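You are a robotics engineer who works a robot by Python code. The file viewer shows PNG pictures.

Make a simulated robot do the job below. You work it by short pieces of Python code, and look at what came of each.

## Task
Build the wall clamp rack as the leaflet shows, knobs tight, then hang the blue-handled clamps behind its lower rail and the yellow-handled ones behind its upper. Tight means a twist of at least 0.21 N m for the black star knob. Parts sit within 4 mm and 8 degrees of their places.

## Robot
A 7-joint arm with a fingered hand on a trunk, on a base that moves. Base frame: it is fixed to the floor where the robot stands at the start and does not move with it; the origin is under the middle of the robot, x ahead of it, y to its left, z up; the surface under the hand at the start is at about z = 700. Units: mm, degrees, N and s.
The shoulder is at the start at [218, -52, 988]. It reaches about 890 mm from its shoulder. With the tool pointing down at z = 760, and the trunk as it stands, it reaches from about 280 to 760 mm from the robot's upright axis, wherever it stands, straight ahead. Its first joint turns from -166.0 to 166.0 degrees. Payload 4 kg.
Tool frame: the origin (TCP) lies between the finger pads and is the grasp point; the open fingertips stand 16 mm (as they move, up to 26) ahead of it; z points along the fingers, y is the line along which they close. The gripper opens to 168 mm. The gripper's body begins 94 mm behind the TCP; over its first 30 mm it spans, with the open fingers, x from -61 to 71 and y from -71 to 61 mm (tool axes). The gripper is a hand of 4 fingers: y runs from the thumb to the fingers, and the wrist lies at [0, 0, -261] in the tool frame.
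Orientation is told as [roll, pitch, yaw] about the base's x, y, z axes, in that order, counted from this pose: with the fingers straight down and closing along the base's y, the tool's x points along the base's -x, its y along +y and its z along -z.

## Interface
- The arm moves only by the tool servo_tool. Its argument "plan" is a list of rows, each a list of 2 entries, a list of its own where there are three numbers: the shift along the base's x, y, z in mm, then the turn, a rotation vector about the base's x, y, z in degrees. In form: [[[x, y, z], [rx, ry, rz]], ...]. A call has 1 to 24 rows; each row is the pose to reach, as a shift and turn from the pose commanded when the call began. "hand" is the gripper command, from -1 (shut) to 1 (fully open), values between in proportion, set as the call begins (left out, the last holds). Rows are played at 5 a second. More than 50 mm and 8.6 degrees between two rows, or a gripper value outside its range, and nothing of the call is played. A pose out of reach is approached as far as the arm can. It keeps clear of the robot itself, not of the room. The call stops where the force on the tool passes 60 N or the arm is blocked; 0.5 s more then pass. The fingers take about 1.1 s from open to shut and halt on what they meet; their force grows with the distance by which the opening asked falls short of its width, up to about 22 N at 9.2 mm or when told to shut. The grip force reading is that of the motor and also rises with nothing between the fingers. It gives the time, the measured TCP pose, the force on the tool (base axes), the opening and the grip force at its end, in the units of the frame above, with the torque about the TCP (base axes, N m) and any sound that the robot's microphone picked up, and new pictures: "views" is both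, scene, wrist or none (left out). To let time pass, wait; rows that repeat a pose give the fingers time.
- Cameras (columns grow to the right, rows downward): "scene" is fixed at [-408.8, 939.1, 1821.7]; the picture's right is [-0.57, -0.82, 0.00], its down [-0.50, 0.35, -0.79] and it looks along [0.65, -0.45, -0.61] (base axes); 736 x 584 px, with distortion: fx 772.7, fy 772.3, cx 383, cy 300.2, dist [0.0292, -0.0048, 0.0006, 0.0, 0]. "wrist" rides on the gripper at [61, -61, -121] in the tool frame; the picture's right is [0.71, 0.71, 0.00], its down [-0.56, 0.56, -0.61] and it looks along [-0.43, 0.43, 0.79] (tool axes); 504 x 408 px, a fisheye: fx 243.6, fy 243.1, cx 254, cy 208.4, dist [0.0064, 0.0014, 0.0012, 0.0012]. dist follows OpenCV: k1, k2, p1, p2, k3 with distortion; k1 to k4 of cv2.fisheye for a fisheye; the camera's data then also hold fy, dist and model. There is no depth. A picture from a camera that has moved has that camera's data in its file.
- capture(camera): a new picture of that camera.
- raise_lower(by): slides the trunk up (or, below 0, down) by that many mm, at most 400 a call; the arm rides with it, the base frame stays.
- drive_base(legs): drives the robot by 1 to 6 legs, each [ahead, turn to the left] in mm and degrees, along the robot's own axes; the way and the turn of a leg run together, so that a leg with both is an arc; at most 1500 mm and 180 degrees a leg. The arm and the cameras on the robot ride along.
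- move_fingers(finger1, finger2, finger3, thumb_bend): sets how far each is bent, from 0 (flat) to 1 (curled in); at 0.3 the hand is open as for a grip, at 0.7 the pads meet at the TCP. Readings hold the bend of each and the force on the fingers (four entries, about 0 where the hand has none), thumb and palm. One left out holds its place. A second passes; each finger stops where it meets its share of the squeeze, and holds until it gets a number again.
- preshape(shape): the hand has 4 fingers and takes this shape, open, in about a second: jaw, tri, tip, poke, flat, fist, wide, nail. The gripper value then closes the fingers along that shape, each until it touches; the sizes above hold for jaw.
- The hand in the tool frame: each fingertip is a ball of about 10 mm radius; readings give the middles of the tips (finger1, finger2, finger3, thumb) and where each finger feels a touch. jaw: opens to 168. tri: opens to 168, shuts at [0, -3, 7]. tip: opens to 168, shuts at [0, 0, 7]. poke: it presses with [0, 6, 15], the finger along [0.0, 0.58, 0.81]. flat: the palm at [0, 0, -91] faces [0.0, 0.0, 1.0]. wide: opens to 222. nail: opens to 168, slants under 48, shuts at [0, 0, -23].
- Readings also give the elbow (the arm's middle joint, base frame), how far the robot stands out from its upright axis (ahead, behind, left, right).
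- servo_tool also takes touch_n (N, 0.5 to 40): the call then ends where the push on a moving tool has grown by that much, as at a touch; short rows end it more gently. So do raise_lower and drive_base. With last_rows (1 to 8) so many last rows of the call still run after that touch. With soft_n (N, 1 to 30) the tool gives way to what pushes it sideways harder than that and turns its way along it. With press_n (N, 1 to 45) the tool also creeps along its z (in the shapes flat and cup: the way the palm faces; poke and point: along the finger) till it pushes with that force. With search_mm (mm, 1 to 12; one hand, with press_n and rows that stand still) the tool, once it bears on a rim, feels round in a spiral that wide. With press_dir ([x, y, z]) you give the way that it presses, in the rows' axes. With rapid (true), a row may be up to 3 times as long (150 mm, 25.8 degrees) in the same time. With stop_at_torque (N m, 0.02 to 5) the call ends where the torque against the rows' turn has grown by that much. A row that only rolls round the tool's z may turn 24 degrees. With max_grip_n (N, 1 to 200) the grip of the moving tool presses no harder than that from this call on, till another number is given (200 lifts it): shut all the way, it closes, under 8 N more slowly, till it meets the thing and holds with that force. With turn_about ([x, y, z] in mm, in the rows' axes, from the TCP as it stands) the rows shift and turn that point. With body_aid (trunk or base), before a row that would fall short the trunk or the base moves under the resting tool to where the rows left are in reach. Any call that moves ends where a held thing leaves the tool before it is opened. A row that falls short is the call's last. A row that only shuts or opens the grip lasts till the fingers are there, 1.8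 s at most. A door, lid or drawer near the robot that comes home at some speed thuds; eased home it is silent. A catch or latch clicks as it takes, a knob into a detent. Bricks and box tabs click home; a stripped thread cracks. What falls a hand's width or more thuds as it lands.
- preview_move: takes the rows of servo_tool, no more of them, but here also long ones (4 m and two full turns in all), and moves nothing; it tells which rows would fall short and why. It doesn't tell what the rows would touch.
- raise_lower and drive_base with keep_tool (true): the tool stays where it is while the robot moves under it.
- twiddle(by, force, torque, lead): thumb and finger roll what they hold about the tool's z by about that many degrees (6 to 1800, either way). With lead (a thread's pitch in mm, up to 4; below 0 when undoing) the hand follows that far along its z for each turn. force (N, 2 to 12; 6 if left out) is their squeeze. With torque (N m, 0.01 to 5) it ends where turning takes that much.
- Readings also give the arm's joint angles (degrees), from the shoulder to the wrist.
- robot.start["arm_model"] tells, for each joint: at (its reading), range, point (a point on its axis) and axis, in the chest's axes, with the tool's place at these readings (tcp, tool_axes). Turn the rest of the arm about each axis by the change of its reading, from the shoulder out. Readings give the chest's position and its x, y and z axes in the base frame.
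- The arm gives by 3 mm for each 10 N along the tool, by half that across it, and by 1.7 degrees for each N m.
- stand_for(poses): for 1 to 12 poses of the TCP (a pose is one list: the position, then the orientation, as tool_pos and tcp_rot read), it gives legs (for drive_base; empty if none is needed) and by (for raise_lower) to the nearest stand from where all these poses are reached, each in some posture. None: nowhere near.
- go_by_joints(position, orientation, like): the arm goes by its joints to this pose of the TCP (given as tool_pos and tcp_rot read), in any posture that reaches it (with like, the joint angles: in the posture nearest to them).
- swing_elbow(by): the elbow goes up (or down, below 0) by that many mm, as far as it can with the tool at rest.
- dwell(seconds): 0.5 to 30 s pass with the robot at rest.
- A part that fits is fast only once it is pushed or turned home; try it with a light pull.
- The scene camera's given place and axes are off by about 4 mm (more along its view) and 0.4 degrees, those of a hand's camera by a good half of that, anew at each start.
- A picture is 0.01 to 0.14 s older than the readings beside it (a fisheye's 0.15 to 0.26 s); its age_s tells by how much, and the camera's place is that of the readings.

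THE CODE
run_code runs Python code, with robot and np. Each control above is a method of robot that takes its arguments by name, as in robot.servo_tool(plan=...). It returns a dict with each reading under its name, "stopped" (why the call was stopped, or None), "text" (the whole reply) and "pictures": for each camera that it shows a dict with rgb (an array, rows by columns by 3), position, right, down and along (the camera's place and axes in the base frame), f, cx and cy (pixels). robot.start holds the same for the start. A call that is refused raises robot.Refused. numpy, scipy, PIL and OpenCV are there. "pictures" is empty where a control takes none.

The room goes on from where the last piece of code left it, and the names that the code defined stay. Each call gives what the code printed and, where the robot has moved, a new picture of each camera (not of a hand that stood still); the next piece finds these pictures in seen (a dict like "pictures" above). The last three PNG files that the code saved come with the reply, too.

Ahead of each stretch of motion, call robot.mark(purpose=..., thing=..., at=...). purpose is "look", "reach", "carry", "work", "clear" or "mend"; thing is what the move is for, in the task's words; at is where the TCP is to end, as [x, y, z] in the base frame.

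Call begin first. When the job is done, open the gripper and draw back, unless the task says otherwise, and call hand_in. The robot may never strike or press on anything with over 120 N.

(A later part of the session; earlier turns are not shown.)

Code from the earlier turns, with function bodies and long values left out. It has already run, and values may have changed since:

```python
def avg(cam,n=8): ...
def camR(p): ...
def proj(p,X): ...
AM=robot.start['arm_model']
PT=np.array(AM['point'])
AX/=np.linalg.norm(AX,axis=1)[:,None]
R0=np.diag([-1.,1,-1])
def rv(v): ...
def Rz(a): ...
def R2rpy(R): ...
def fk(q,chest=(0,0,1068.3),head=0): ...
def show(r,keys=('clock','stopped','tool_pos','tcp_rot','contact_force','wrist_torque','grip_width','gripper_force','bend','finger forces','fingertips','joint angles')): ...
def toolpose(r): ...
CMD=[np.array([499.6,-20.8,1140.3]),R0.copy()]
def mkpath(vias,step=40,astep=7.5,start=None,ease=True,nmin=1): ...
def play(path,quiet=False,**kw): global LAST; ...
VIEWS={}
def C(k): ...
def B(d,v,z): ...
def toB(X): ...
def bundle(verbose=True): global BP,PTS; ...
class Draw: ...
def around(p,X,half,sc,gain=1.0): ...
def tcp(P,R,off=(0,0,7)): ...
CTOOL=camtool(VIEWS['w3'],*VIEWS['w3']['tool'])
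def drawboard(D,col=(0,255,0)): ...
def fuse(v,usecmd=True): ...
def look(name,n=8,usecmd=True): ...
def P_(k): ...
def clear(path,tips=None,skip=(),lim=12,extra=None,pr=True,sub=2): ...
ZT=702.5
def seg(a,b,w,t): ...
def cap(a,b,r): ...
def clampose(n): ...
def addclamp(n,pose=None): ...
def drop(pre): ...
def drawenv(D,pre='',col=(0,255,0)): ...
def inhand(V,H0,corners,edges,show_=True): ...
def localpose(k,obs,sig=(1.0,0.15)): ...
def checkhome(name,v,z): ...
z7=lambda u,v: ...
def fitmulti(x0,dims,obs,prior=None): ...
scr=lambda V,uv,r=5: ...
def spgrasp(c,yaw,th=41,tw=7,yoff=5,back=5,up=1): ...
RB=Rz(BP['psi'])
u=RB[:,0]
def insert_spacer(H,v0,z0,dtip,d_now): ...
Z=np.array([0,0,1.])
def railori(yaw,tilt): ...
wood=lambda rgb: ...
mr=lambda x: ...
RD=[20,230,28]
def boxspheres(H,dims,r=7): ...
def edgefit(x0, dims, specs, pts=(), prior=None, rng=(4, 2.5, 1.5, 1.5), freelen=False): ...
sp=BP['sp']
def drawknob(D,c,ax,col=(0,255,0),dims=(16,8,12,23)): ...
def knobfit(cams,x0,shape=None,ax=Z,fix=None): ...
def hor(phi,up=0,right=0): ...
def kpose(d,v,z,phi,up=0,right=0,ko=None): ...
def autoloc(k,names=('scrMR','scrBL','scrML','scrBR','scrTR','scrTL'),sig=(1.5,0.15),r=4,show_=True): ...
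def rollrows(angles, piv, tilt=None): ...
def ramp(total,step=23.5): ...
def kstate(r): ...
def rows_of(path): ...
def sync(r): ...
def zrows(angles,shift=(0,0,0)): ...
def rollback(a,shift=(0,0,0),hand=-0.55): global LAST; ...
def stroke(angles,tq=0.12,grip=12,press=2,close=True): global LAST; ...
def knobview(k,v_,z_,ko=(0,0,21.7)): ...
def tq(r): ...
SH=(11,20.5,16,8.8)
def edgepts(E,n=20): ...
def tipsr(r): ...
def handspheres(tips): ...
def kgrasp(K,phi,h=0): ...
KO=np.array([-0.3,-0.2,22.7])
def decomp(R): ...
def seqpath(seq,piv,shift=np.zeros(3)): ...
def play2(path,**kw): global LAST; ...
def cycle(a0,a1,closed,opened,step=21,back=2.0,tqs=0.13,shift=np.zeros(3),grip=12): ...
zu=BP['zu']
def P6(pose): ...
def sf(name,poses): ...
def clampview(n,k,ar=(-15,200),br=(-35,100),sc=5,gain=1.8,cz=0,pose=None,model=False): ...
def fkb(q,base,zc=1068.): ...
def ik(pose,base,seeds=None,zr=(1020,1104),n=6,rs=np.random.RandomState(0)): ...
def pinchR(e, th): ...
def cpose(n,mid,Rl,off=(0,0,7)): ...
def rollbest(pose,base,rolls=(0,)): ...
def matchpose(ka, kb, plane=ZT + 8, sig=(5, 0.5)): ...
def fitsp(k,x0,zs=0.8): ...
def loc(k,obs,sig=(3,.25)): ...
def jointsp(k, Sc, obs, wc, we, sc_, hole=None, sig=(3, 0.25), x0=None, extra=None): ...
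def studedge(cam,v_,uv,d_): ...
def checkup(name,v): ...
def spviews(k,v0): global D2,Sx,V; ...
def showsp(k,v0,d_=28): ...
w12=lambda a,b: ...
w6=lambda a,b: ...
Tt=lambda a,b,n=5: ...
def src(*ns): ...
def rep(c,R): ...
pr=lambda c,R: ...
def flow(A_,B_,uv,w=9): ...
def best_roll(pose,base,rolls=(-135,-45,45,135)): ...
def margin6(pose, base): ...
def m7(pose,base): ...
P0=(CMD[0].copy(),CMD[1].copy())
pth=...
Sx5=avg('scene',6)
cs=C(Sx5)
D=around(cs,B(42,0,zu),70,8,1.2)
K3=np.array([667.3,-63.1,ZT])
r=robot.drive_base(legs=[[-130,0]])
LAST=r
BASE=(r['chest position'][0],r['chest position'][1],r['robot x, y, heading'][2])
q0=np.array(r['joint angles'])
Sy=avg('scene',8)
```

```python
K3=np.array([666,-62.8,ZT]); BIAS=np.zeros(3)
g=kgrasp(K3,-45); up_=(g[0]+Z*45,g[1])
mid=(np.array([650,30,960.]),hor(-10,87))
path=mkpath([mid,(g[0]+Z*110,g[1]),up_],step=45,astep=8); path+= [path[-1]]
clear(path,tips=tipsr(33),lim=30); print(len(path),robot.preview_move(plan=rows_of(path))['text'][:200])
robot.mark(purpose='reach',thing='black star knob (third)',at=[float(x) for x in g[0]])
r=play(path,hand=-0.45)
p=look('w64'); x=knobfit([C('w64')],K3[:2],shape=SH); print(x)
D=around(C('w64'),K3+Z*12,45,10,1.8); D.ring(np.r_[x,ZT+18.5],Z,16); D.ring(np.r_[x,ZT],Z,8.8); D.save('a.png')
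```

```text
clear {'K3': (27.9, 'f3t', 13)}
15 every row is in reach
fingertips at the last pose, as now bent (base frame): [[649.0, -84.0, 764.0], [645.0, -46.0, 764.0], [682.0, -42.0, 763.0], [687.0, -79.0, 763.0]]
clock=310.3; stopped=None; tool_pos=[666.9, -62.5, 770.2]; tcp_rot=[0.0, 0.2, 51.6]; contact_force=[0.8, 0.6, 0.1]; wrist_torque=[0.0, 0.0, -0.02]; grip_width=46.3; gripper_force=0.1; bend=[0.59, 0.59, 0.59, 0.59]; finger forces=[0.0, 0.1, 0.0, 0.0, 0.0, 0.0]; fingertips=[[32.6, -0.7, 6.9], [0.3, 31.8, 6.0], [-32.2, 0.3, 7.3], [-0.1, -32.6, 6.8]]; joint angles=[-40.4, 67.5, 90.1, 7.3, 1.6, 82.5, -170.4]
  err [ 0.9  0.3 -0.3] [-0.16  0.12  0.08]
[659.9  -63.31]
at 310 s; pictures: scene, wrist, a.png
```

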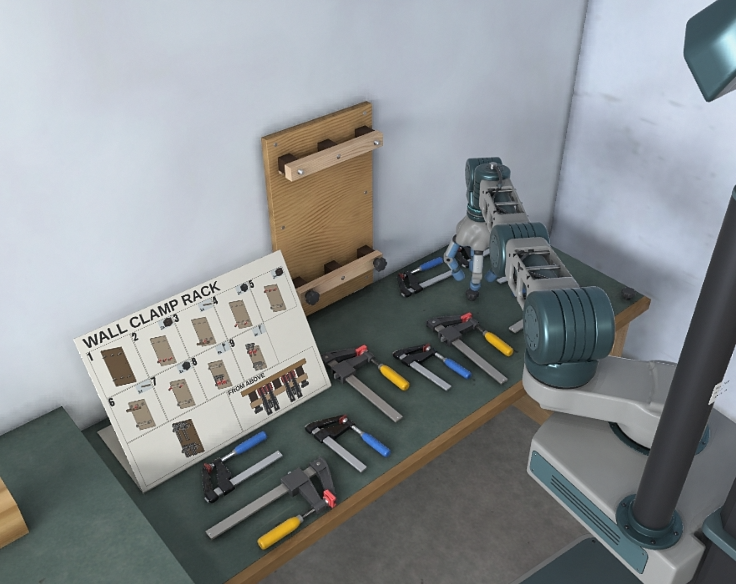

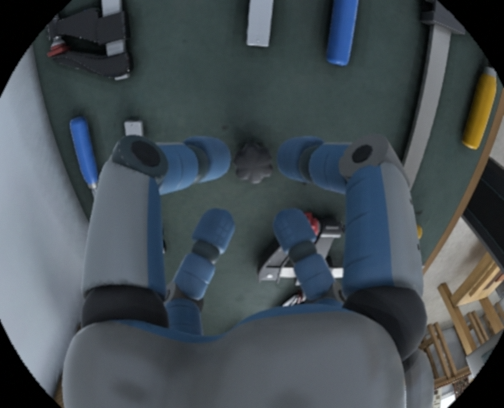

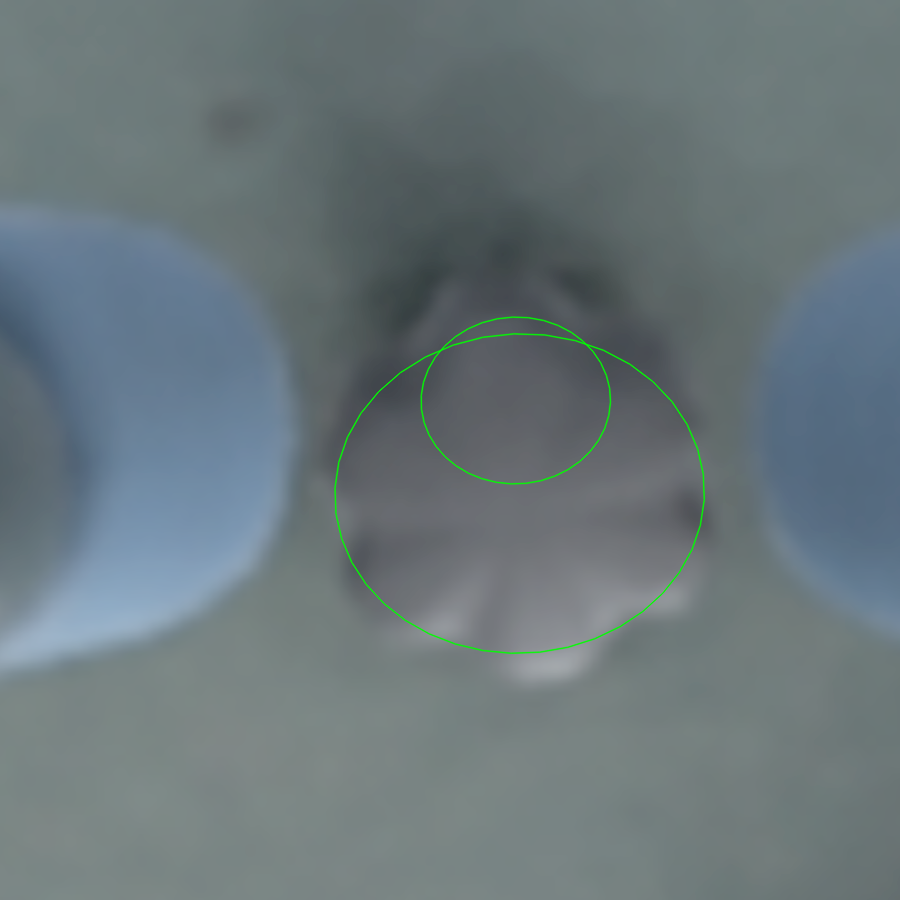

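```python
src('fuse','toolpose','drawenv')
print(P_('w64')[0],CMD[0])
Sz=avg('scene',8); cs=C(Sz); tp,tR=toolpose(LAST)
D=around(cs,tp,40,14,1.6)
for t in LAST['fingertips']: D.ball(tp+tR@np.array(t),10)
D.ring(K3+Z*18.5,Z,16,(255,0,0)); D.save('b.png')
D=Draw(C('w64'),(0,0,504,408),3.5,1.3); drawenv(D); D.save('a.png')
print(LAST['text'])
```

```text
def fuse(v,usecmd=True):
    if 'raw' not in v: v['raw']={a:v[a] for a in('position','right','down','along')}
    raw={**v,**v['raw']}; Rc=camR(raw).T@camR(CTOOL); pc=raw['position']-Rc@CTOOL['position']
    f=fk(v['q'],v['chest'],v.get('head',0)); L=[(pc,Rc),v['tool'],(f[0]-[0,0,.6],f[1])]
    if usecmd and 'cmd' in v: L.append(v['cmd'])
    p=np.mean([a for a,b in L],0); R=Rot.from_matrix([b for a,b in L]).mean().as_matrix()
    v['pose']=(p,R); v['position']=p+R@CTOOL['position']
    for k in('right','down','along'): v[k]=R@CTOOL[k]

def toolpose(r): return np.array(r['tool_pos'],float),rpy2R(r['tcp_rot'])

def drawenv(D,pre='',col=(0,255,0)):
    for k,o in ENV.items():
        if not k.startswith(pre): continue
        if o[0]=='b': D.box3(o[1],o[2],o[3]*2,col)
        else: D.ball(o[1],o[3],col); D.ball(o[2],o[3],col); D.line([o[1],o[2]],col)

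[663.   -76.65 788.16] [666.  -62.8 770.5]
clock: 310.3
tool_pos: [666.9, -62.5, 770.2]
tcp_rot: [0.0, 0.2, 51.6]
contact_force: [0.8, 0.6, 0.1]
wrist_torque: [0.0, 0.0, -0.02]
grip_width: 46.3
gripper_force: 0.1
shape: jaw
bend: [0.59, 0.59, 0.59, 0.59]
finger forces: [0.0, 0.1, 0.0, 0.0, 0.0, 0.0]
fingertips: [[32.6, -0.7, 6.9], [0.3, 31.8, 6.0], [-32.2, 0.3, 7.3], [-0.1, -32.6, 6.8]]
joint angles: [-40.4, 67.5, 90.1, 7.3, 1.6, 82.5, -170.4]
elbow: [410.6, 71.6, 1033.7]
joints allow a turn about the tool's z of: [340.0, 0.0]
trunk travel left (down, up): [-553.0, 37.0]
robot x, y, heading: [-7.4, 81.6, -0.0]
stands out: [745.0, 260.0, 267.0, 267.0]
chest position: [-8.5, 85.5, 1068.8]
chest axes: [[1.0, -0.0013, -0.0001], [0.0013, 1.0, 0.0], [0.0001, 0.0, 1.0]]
at 310 s; pictures: b.png, a.png
```

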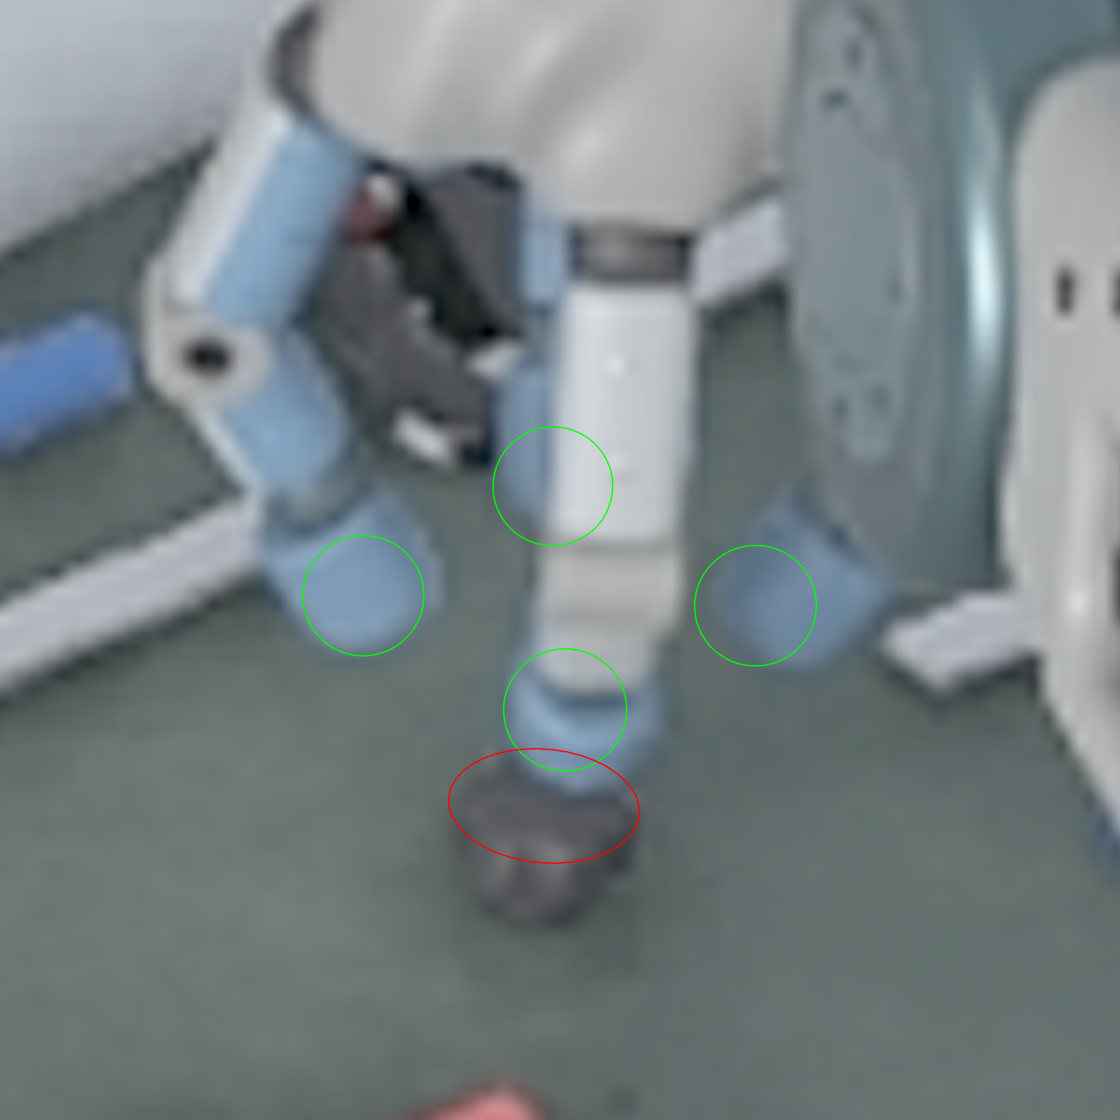

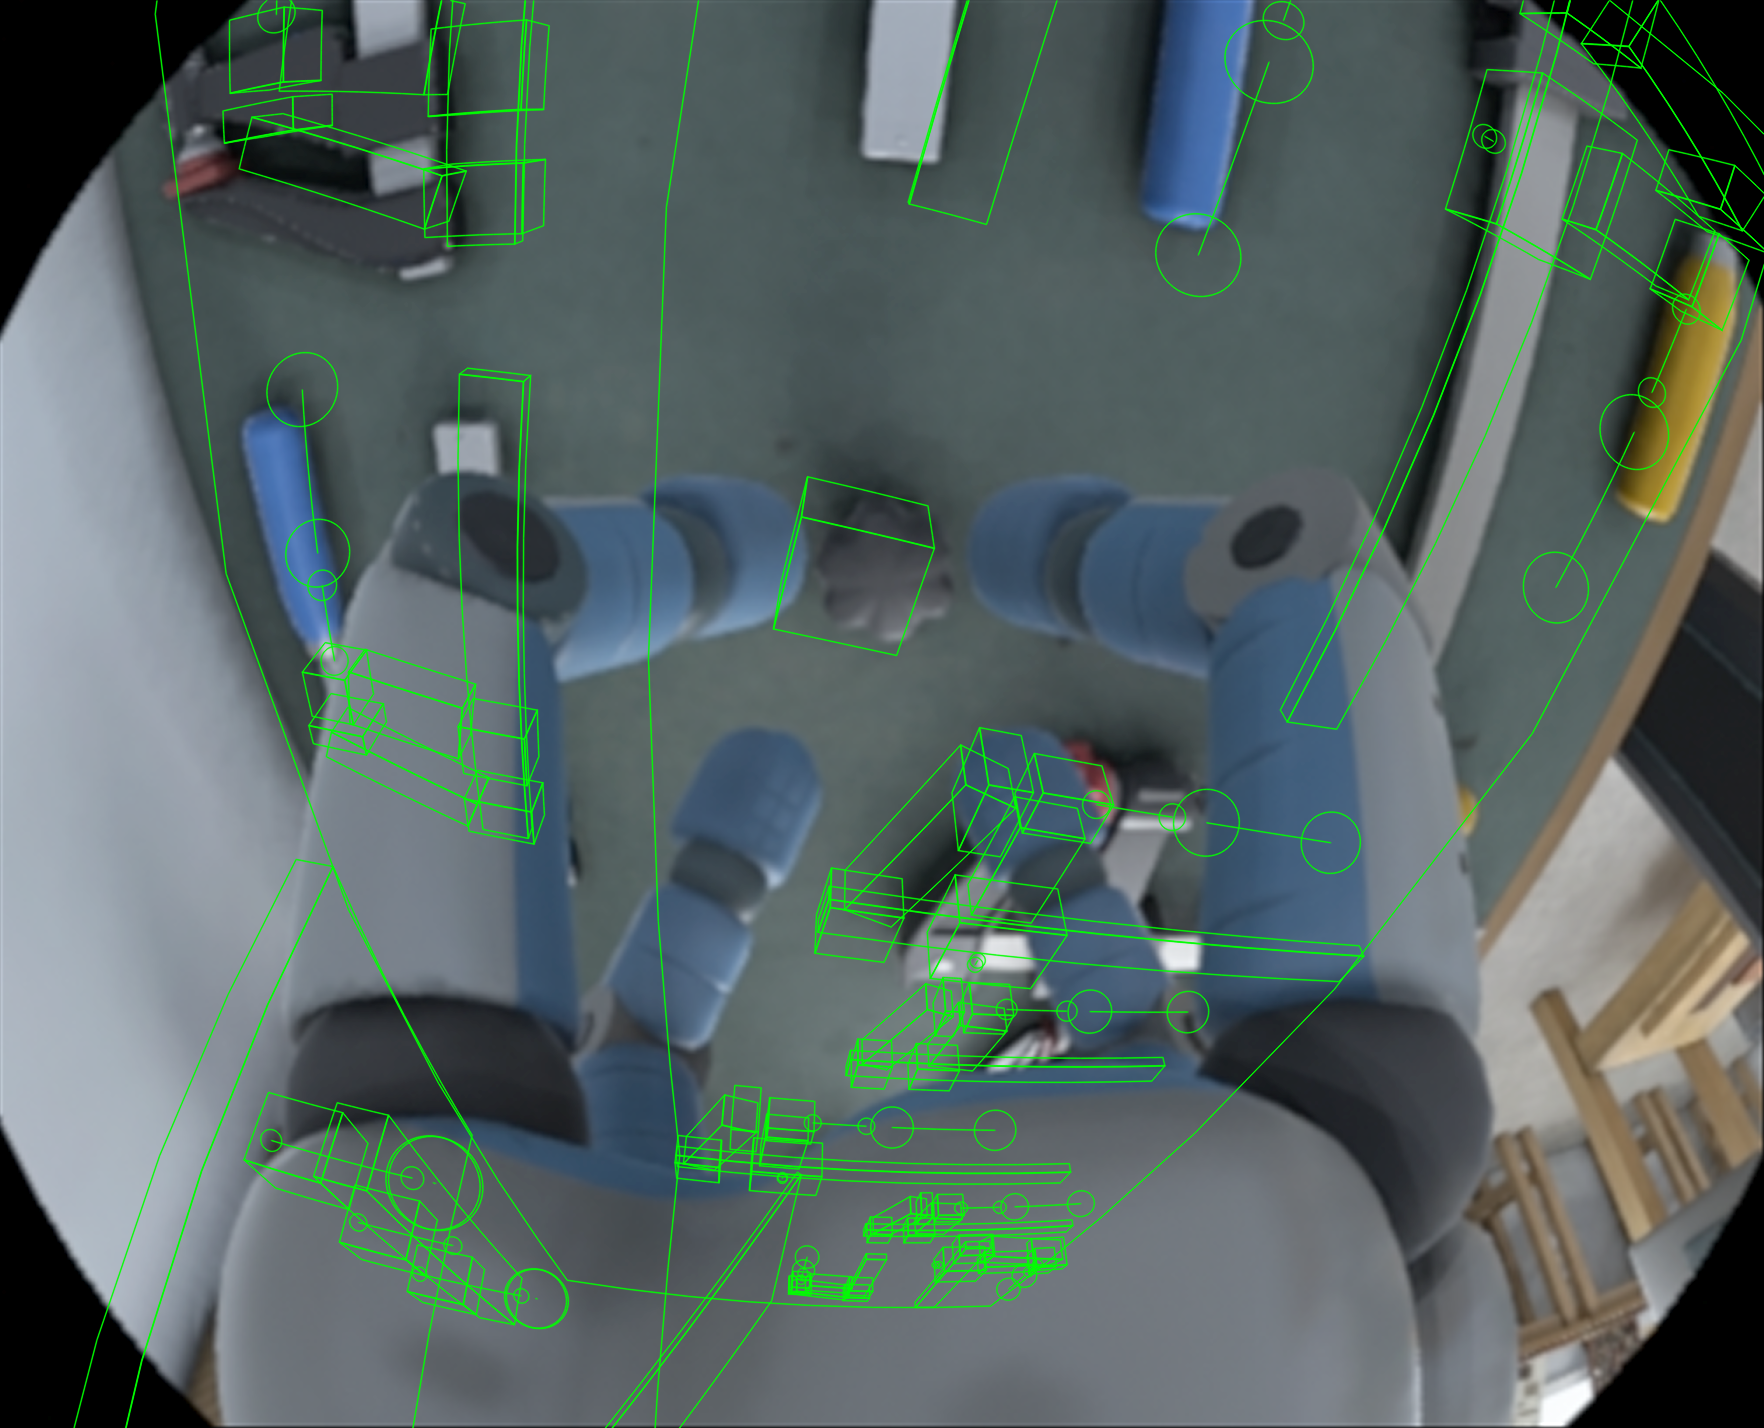

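```python
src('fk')
v=VIEWS['w64']; raw={**v,**v['raw']}; Rc=camR(raw).T@camR(CTOOL); pc=raw['position']-Rc@CTOOL['position']
print(pc,R2rpy(Rc),v['tool'][0],fk(v['q'],v['chest'],v['head'])[0],R2rpy(fk(v['q'],v['chest'],v['head'])[1]),v['cmd'][0],v['q'],v['head'])
print(fk(v['q'],v['chest'],v['head'])[2:])
print(robot.start['arm_model'])
```

```text
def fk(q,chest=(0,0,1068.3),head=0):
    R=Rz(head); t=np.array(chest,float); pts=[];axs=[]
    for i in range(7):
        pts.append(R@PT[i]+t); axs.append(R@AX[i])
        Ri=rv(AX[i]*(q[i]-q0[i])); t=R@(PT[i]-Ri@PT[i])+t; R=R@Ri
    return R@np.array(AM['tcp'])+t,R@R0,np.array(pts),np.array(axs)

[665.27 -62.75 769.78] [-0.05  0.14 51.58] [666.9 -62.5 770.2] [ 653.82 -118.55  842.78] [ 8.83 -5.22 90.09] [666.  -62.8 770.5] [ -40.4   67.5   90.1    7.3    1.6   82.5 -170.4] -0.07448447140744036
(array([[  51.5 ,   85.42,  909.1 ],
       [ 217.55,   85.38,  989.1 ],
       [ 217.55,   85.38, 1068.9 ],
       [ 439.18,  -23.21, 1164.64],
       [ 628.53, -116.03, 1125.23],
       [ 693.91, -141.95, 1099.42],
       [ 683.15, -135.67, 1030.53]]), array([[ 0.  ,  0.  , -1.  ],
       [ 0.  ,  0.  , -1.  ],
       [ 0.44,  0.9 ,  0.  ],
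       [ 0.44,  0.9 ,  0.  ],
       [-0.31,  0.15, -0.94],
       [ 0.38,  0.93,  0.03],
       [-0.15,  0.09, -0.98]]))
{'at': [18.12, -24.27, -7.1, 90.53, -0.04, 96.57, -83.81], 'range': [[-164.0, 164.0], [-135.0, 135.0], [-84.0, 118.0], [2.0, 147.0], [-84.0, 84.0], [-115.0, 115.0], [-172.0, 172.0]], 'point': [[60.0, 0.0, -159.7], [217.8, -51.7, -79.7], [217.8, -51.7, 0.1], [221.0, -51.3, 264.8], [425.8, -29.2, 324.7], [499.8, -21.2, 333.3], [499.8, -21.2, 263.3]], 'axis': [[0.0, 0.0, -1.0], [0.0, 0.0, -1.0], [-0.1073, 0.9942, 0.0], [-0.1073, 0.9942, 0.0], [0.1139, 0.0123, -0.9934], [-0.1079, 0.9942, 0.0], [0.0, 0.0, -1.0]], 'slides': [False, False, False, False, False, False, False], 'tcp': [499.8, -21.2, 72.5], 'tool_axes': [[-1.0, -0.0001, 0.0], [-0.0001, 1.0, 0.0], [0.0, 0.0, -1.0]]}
at 310 s; pictures: none, as the robot has not moved
```

```python
q0=np.array(robot.start['arm_model']['at'],float)
_AT=q0.copy(); _PT=np.array(PT,float).copy(); _AX=np.array(AX,float).copy(); _TCP=np.array(AM['tcp'],float); _R0=R0.copy()
def fk(q,chest=(0,0,1068.3),head=0):
    R=Rz(head); t=np.array(chest,float); pts=[];axs=[]
    for i in range(7):
        pts.append(R@_PT[i]+t); axs.append(R@_AX[i])
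        Ri=rv(_AX[i]*(q[i]-_AT[i])); t=R@(_PT[i]-Ri@_PT[i])+t; R=R@Ri
    return R@_TCP+t,R@_R0,np.array(pts),np.array(axs)
for k in('w63','w64'): fuse(VIEWS[k])
print(P_('w64')[0],CMD[0]); x=knobfit([C('w64')],K3[:2],shape=SH); print(x)
D=Draw(C('w64'),(0,0,504,408),3.5,1.3); drawenv(D,'B'); drawenv(D,'Y'); D.ring(np.r_[x,ZT+18.5],Z,16); D.save('a.png')
qn=np.array(LAST['joint angles'])
for phi in (-135,-90,-45,0):
    e,m,q=ik(kgrasp(K3,phi),BASE,seeds=[qn],n=0,zr=(1060,1080)); e2,m2,q2=ik(tcp(B(62,-sp,zu),hor(phi),KO),BASE,seeds=[q[:7]],n=0,zr=(1060,1080)); e3,m3,q3=ik(tcp(B(62,sp,zu),hor(phi),KO),BASE,seeds=[q[:7]],n=0,zr=(1060,1080))
    print(phi,q.round(),round(e2),q2.round(),round(e3),q3.round())
```

```text
[666.35 -62.4  770.1 ] [666.  -62.8 770.5]
[668.25 -60.53]
-135 [  24.   -5.   96.    2.  -77.   88. -172. 1060.] 147 [  68.  -69.   62.    2.  -52.   54. -172. 1060.] 165 [  41.  -60.   59.    2.  -45.   65. -172. 1060.]
-90 [ -21.   53.   97.    2.  -47.   85. -172. 1060.] 26 [-108.  132.   81.    2.  -36.    8. -172. 1060.] 70 [-108.  114.   77.    2.  -29.   19. -172. 1060.]
-45 [ -33.   60.   77.   42.   -0.   61. -168. 1069.] 0 [ -68.   96.   32.   99.  -42.  -33. -161. 1060.] 0 [ -65.   56.   20.  116.    5.  -45. -132. 1060.]
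0 [ -35.   62.   79.   37.    0.   64. -124. 1067.] 0 [ -71.   98.   33.   96.  -41.  -32. -115. 1060.] 0 [ -77.   70.   25.  108.    0.  -43.  -90. 1060.]
at 310 s; pictures: a.png
```

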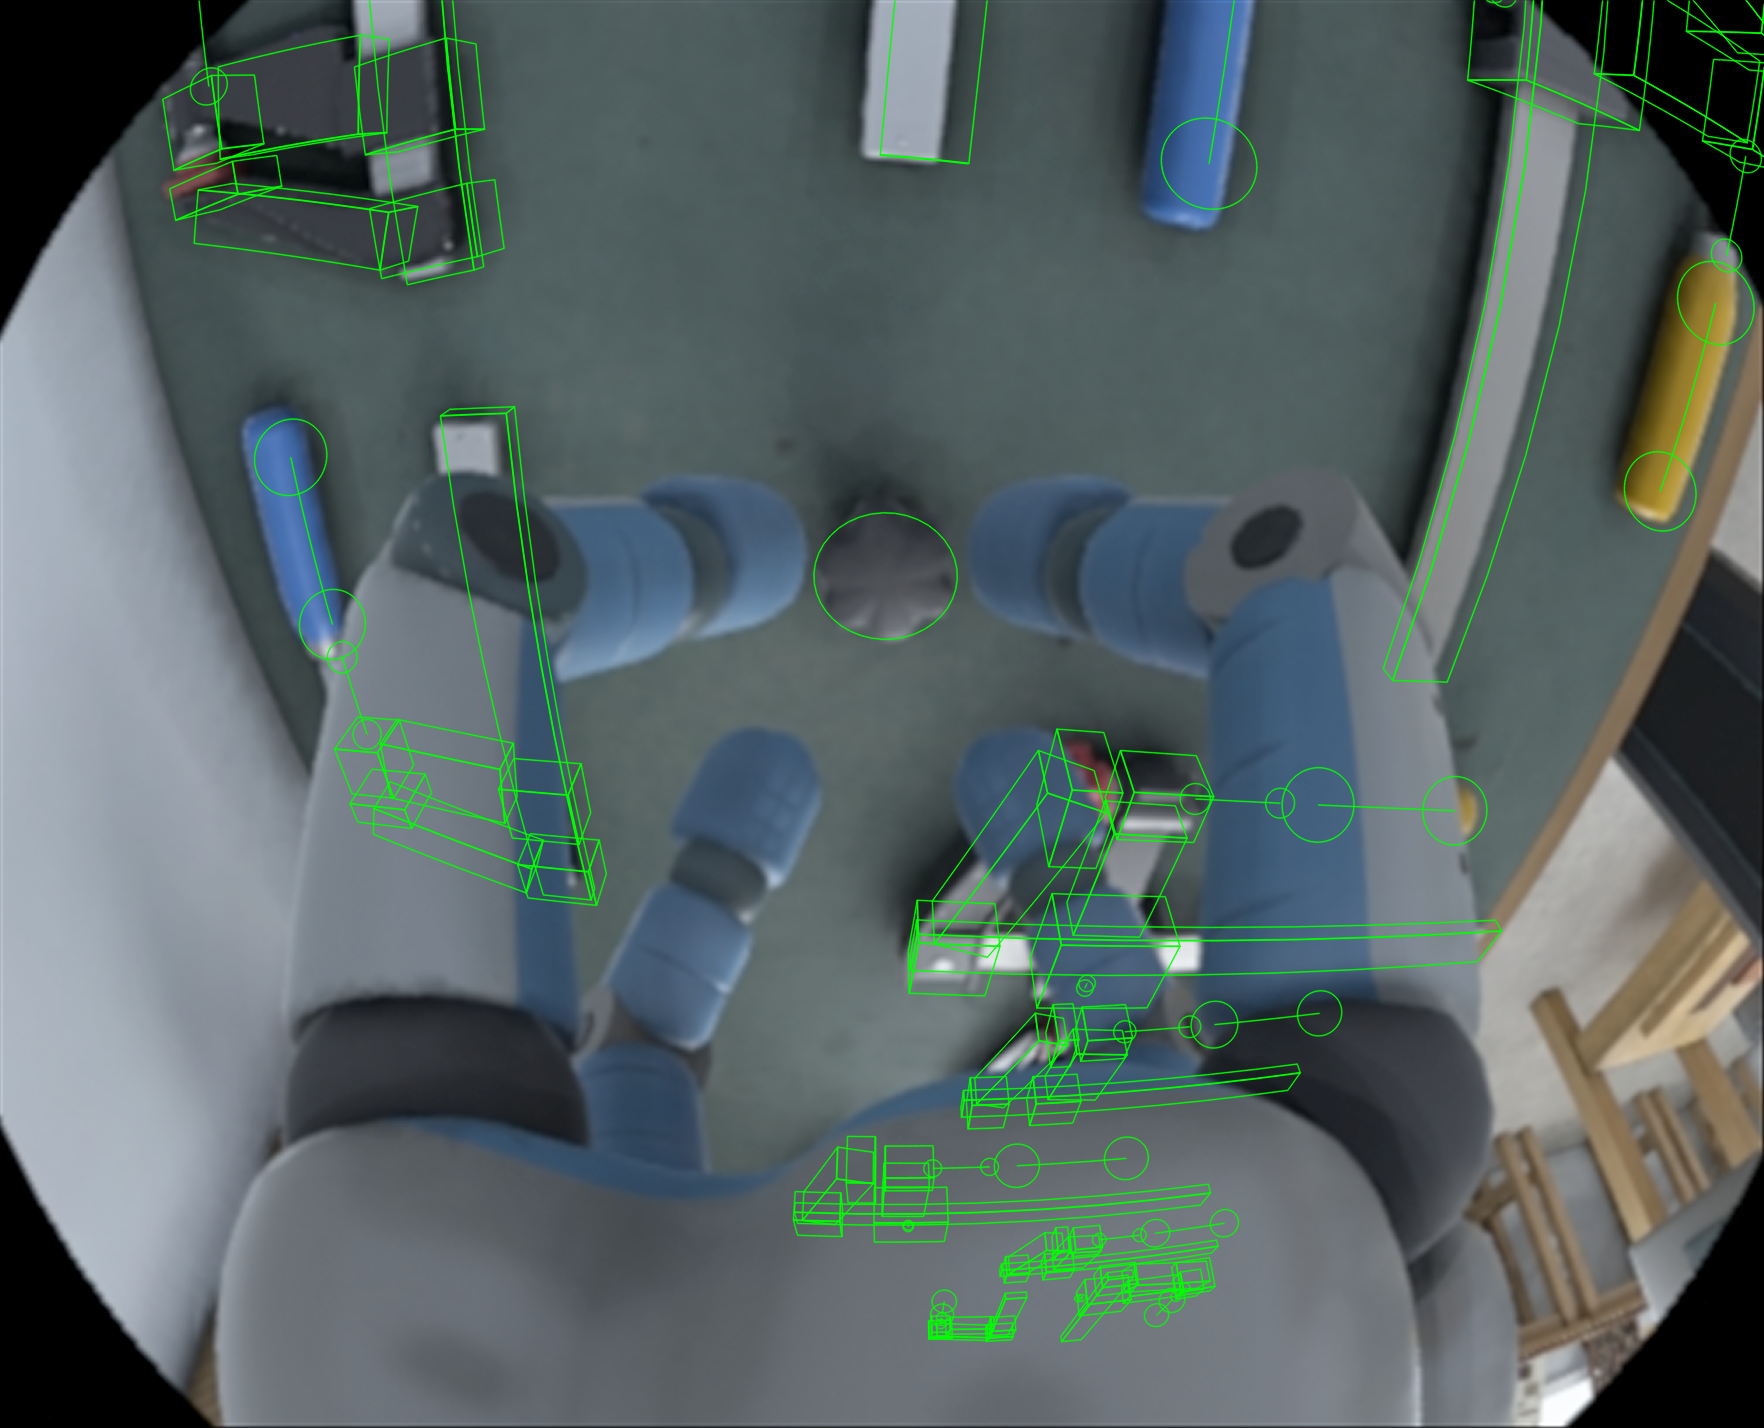

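```python
K3=np.array([668.3,-60.6,ZT]); g=kgrasp(K3,-35)
path=mkpath([(g[0]+Z*18,g[1]),g],step=16,astep=6)
robot.mark(purpose='reach',thing='black star knob (third)',at=[float(x) for x in g[0]])
r=play(path,quiet=True)
r=play([g]*5,hand=-1,max_grip_n=12)
drop('K3')
```

```text
clock=313.7; stopped=None; tool_pos=[668.1, -59.8, 725.2]; tcp_rot=[0.1, 0.2, 41.6]; contact_force=[-0.6, 0.4, 0.1]; wrist_torque=[-0.01, 0.0, -0.02]; grip_width=25.7; gripper_force=12.4; bend=[0.64, 0.64, 0.65, 0.64]; finger forces=[10.7, 10.0, 10.8, 0.1, 9.7, 0.0]; fingertips=[[21.9, 0.3, 5.9], [0.6, 23.2, 6.7], [-21.4, 0.0, 6.3], [0.4, -18.7, 5.6]]; joint angles=[-38.1, 64.7, 89.7, 17.0, 1.0, 73.5, -159.1]
  err [-0.2  0.8 -0.3] [-0.06  0.22  0.08]
at 314 s; pictures: scene, wrist
```

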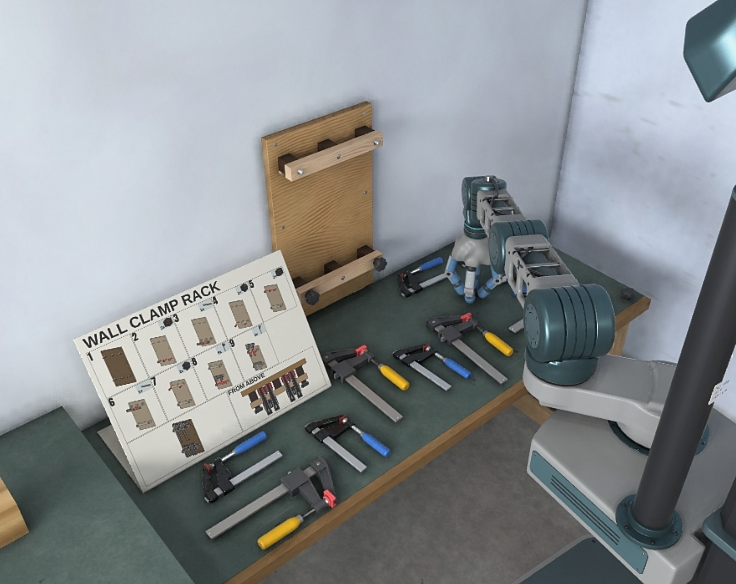

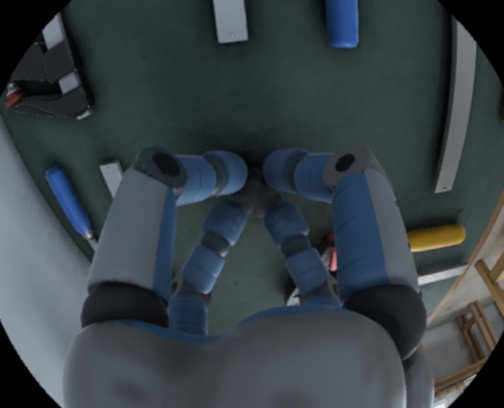

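```python
KO=np.array([0.1,0.8,22.7]); BIAS=np.zeros(3); PH=-30
tgt=kpose(73,-sp,zu,PH)
vias=[(CMD[0]+Z*45,CMD[1]),(np.array([665,-10,900.]),hor(-30,58)),kpose(125,-sp-15,zu-35,PH,14),kpose(92,-sp,zu-2,PH,1.5),tgt]
path=mkpath(vias,step=45,astep=8); path+=[path[-1]]
clear(path,lim=25); print(len(path)); pv=robot.preview_move(plan=rows_of(path)); print(pv['text'][:400])
if 'every row is in reach' in pv['text']:
    robot.mark(purpose='carry',thing='black star knob to the upper right stud',at=[float(x) for x in kpose(62,-sp,zu,PH)[0]])
    r=play(path); print(r["joints allow a turn about the tool's z of"])
    p=look('w65'); Sx=avg('scene',8)
    D=Draw(C('w65'),(0,0,504,408),3.5,1.3); drawboard(D); D.box3(B(42,0,zu),RB,RD); D.save('a.png')
```

```text
clear {'studUR': (23.4, 'f4t', 13)}
15
every row is in reach
fingertips at the last pose, as now bent (base frame): [[743.0, 120.0, 1097.0], [740.0, 151.0, 1105.0], [741.0, 141.0, 1135.0], [744.0, 115.0, 1126.0]]
clock=317.2; stopped=None; tool_pos=[736.0, 129.6, 1116.0]; tcp_rot=[-89.7, -60.0, 96.2]; contact_force=[-0.6, 0.6, 0.2]; wrist_torque=[-0.01, 0.0, -0.04]; grip_width=25.7; gripper_force=12.3; bend=[0.65, 0.64, 0.65, 0.64]; finger forces=[11.1, 10.0, 10.9, 0.0, 9.8, 0.0]; fingertips=[[21.7, -0.5, 6.2], [0.6, 23.2, 6.7], [-21.4, 0.0, 6.3], [0.4, -18.7, 5.6]]; joint angles=[-96.2, 119.8, 45.6, 75.2, -33.9, -26.2, -136.7]
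  err [ 0.34 -0.36 -0.54] [-0.02  0.15 -0.06]
[320.0, -40.0]
at 317 s; pictures: scene, wrist, a.png
```

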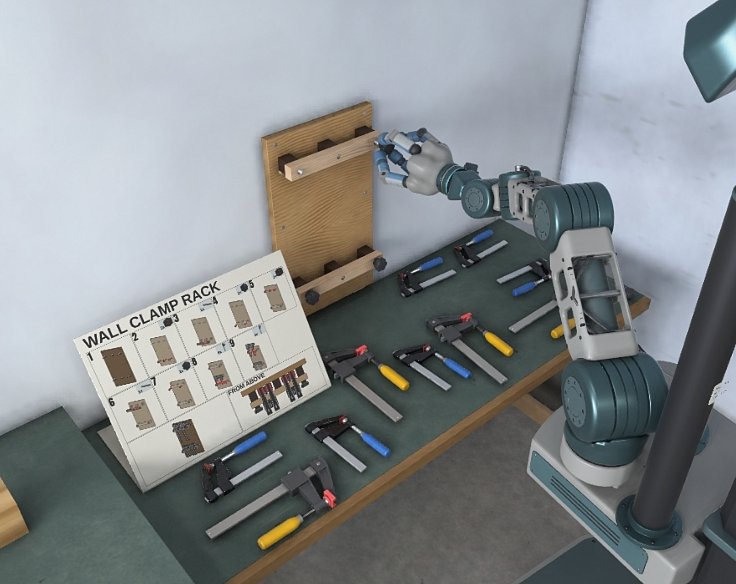

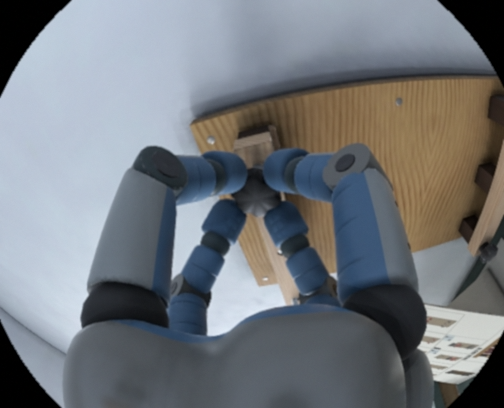

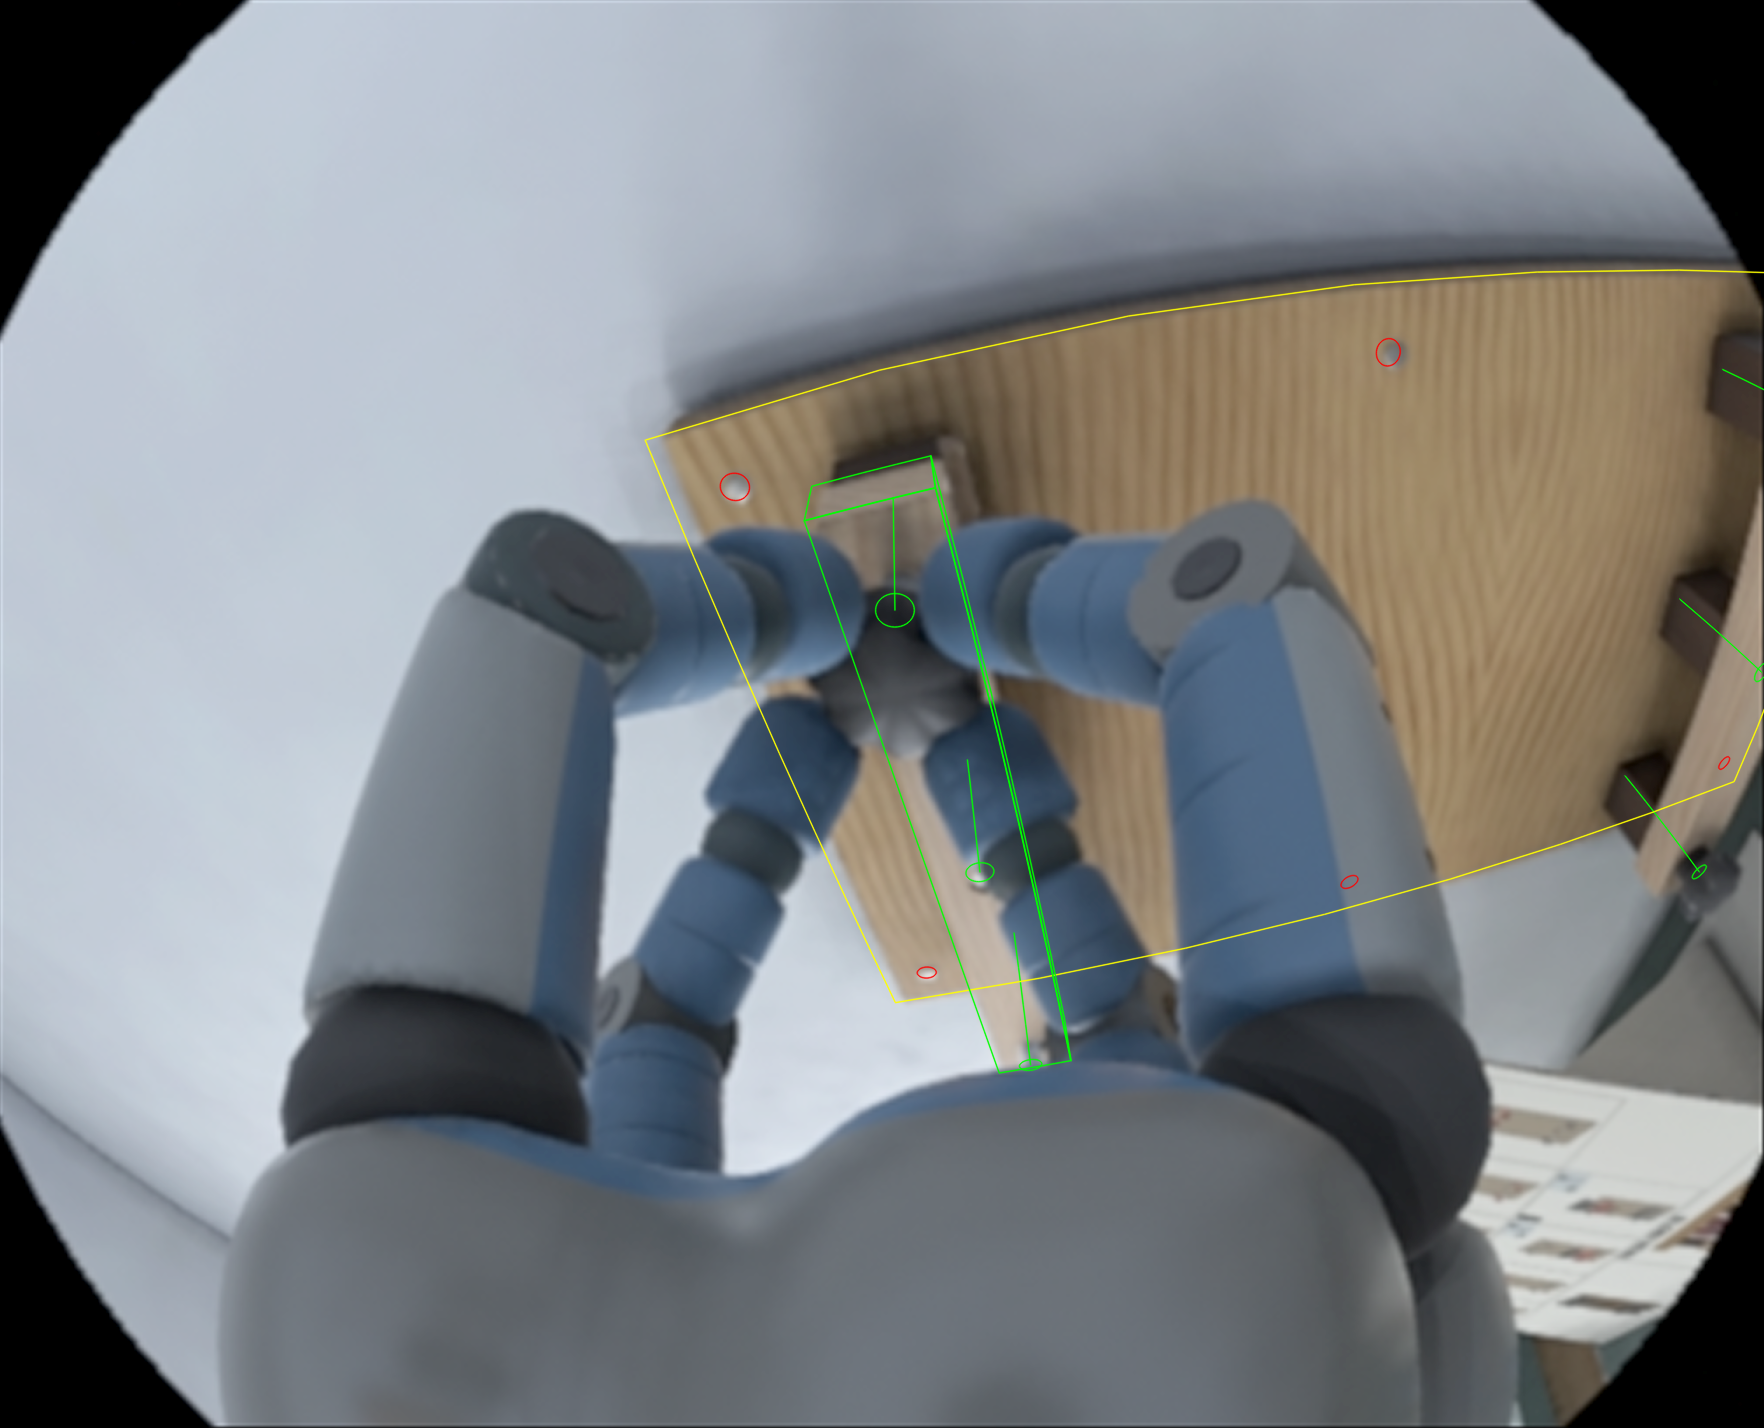

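```python
cw=C('w65'); obs={}
for n in ('scrTR','scrMR','scrTL'):
    uv=proj(cw,PTS[n])[0]; b=scr(VIEWS['w65'],uv,5 if n!='scrTL' else 4); obs[n]=np.array(b)
print(obs); tp=loc('w65',obs)
knobview('w65',-sp,zu,KO)
cs=C(Sx); D=around(cs,B(70,-sp,zu),30,16,1.8); k=tp[0]+tp[1]@KO; D.ring(k,tp[1][:,2],8.8); D.ring(k-tp[1][:,2]*18.5,tp[1][:,2],16); D.ring(B(62,-sp,zu),u,4,(255,0,0))
for t in LAST['fingertips']: D.ball(tp[0]+tp[1]@np.array(t),10,(255,255,0))
D.save('b.png'); print('mouth',toB(k)-[0,-sp,zu])
```

```text
{'scrTR': array([210.7 , 139.32]), 'scrMR': array([398.5 , 101.24]), 'scrTL': array([264.92, 278.28])}
local [ 1.67 -0.14  0.95 -0.11 -0.1   0.05] [-0.1  -0.19 -0.31  0.06  0.44  0.21]
real-cmd [ 2.04 -0.27  0.11] [-0.17 -0.01 -0.03]
mouth [70.96 -0.28  0.11]
at 317 s; pictures: loc.png, a.png, b.png
```

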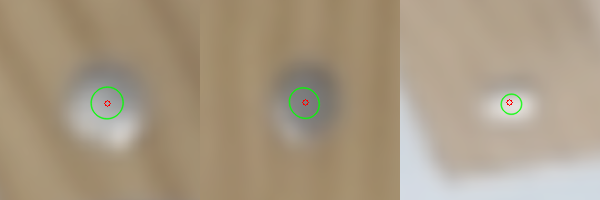

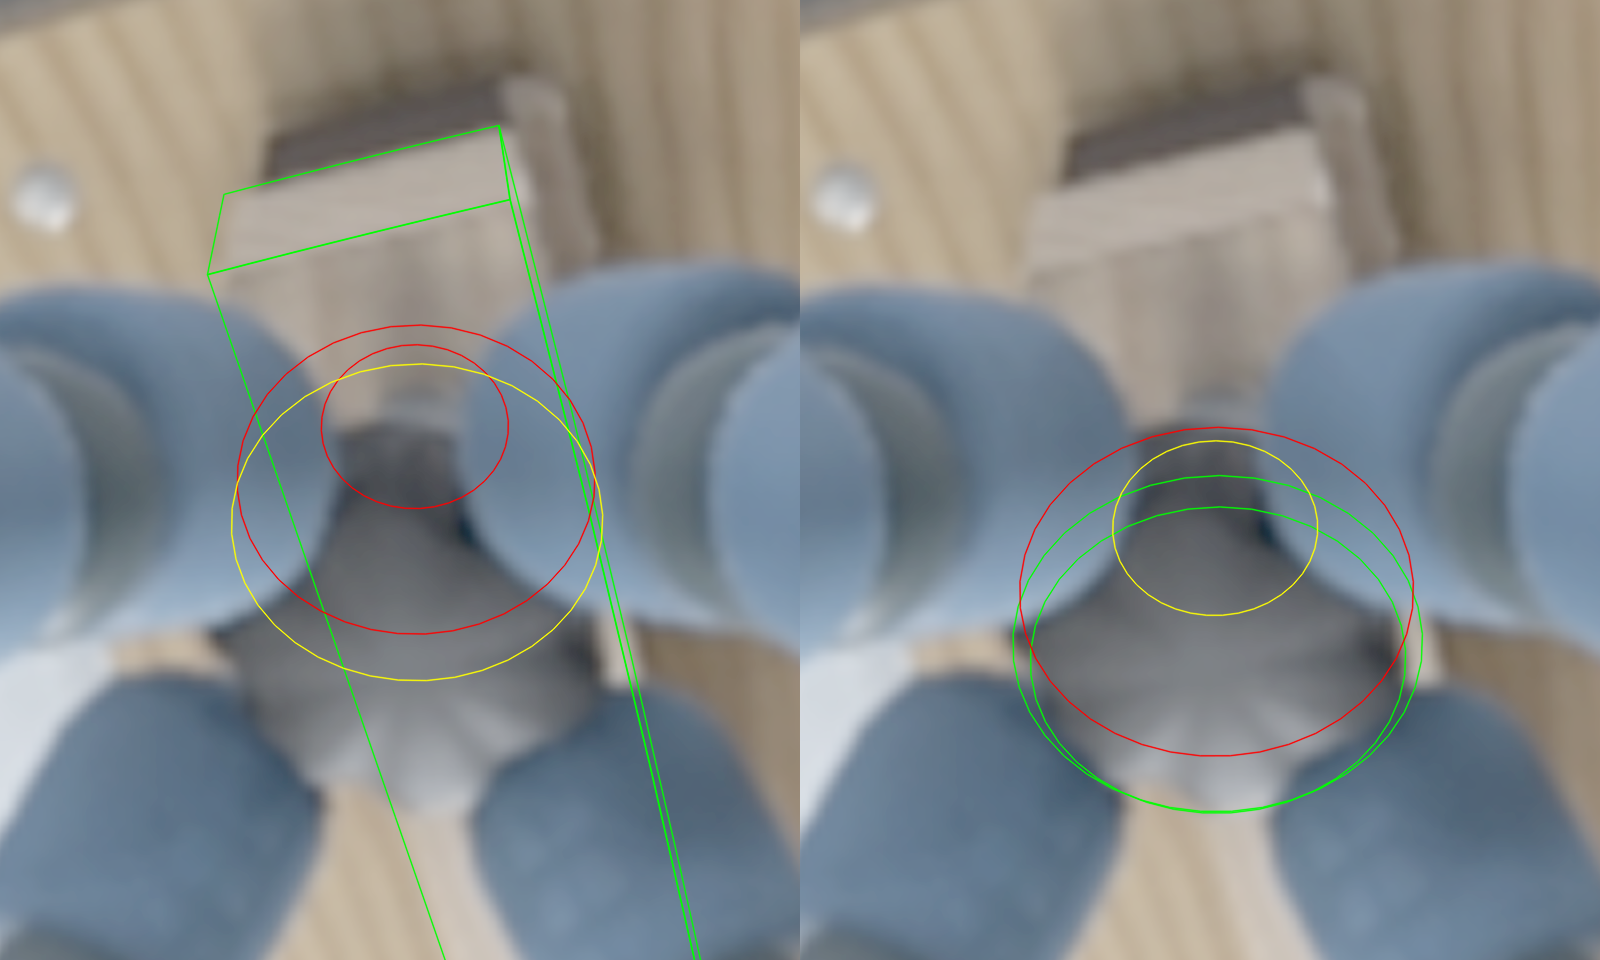

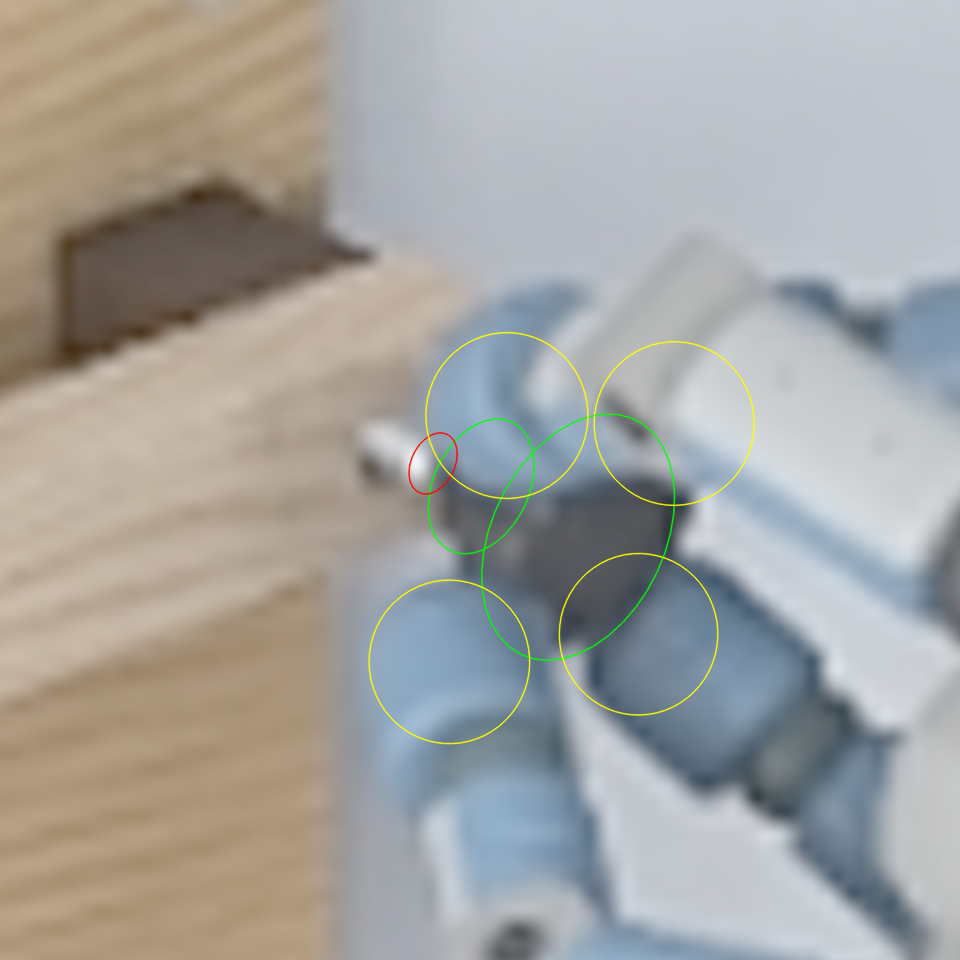

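```python
BIAS=tp[0]-CMD[0]; KO=np.array([-0.2,0.5,22.7])
path=[kpose(d,-sp,zu,ph) for d,ph in ((69.5,-37),(67,-44),(64.5,-48),(62.5,-48),(61,-48),(59.5,-48),(58,-48),(56.5,-48),(55,-48))]
robot.mark(purpose='carry',thing='black star knob onto the upper right stud',at=[float(x) for x in kpose(59,-sp,zu,-48)[0]])
r=play(path,touch_n=3); print('mouth',toB(CMD[0]+BIAS+CMD[1]@KO)-[0,-sp,zu],'F',RB.T@np.array(r['contact_force']),r["joints allow a turn about the tool's z of"])
```

```text
!! resync; aim was [ 751.48  132.19 1116.19] [-90.   -42.    96.52] | clock: 319.5
clock=319.5; stopped=stopped in row 9: the force on the tool changed by as much as was asked; the commanded pose now lies on the row's line, as far along as the tool got; tool_pos=[749.3, 133.3, 1116.8]; tcp_rot=[-89.8, -42.1, 96.4]; contact_force=[0.6, 1.3, 0.7]; wrist_torque=[0.02, -0.01, 0.03]; grip_width=25.7; gripper_force=12.0; bend=[0.65, 0.64, 0.65, 0.64]; finger forces=[10.1, 10.2, 10.7, 0.1, 9.5, 0.0]; fingertips=[[21.7, -0.5, 6.2], [0.6, 23.2, 6.7], [-21.4, 0.0, 6.3], [-0.8, -19.8, 5.7]]; joint angles=[-95.7, 118.2, 47.6, 71.3, -32.3, -24.8, -152.9]
mouth [57.04  1.35  0.56] F [0.74 1.22 0.7 ] [340.0, -20.0]
at 319 s; pictures: scene, wrist
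```

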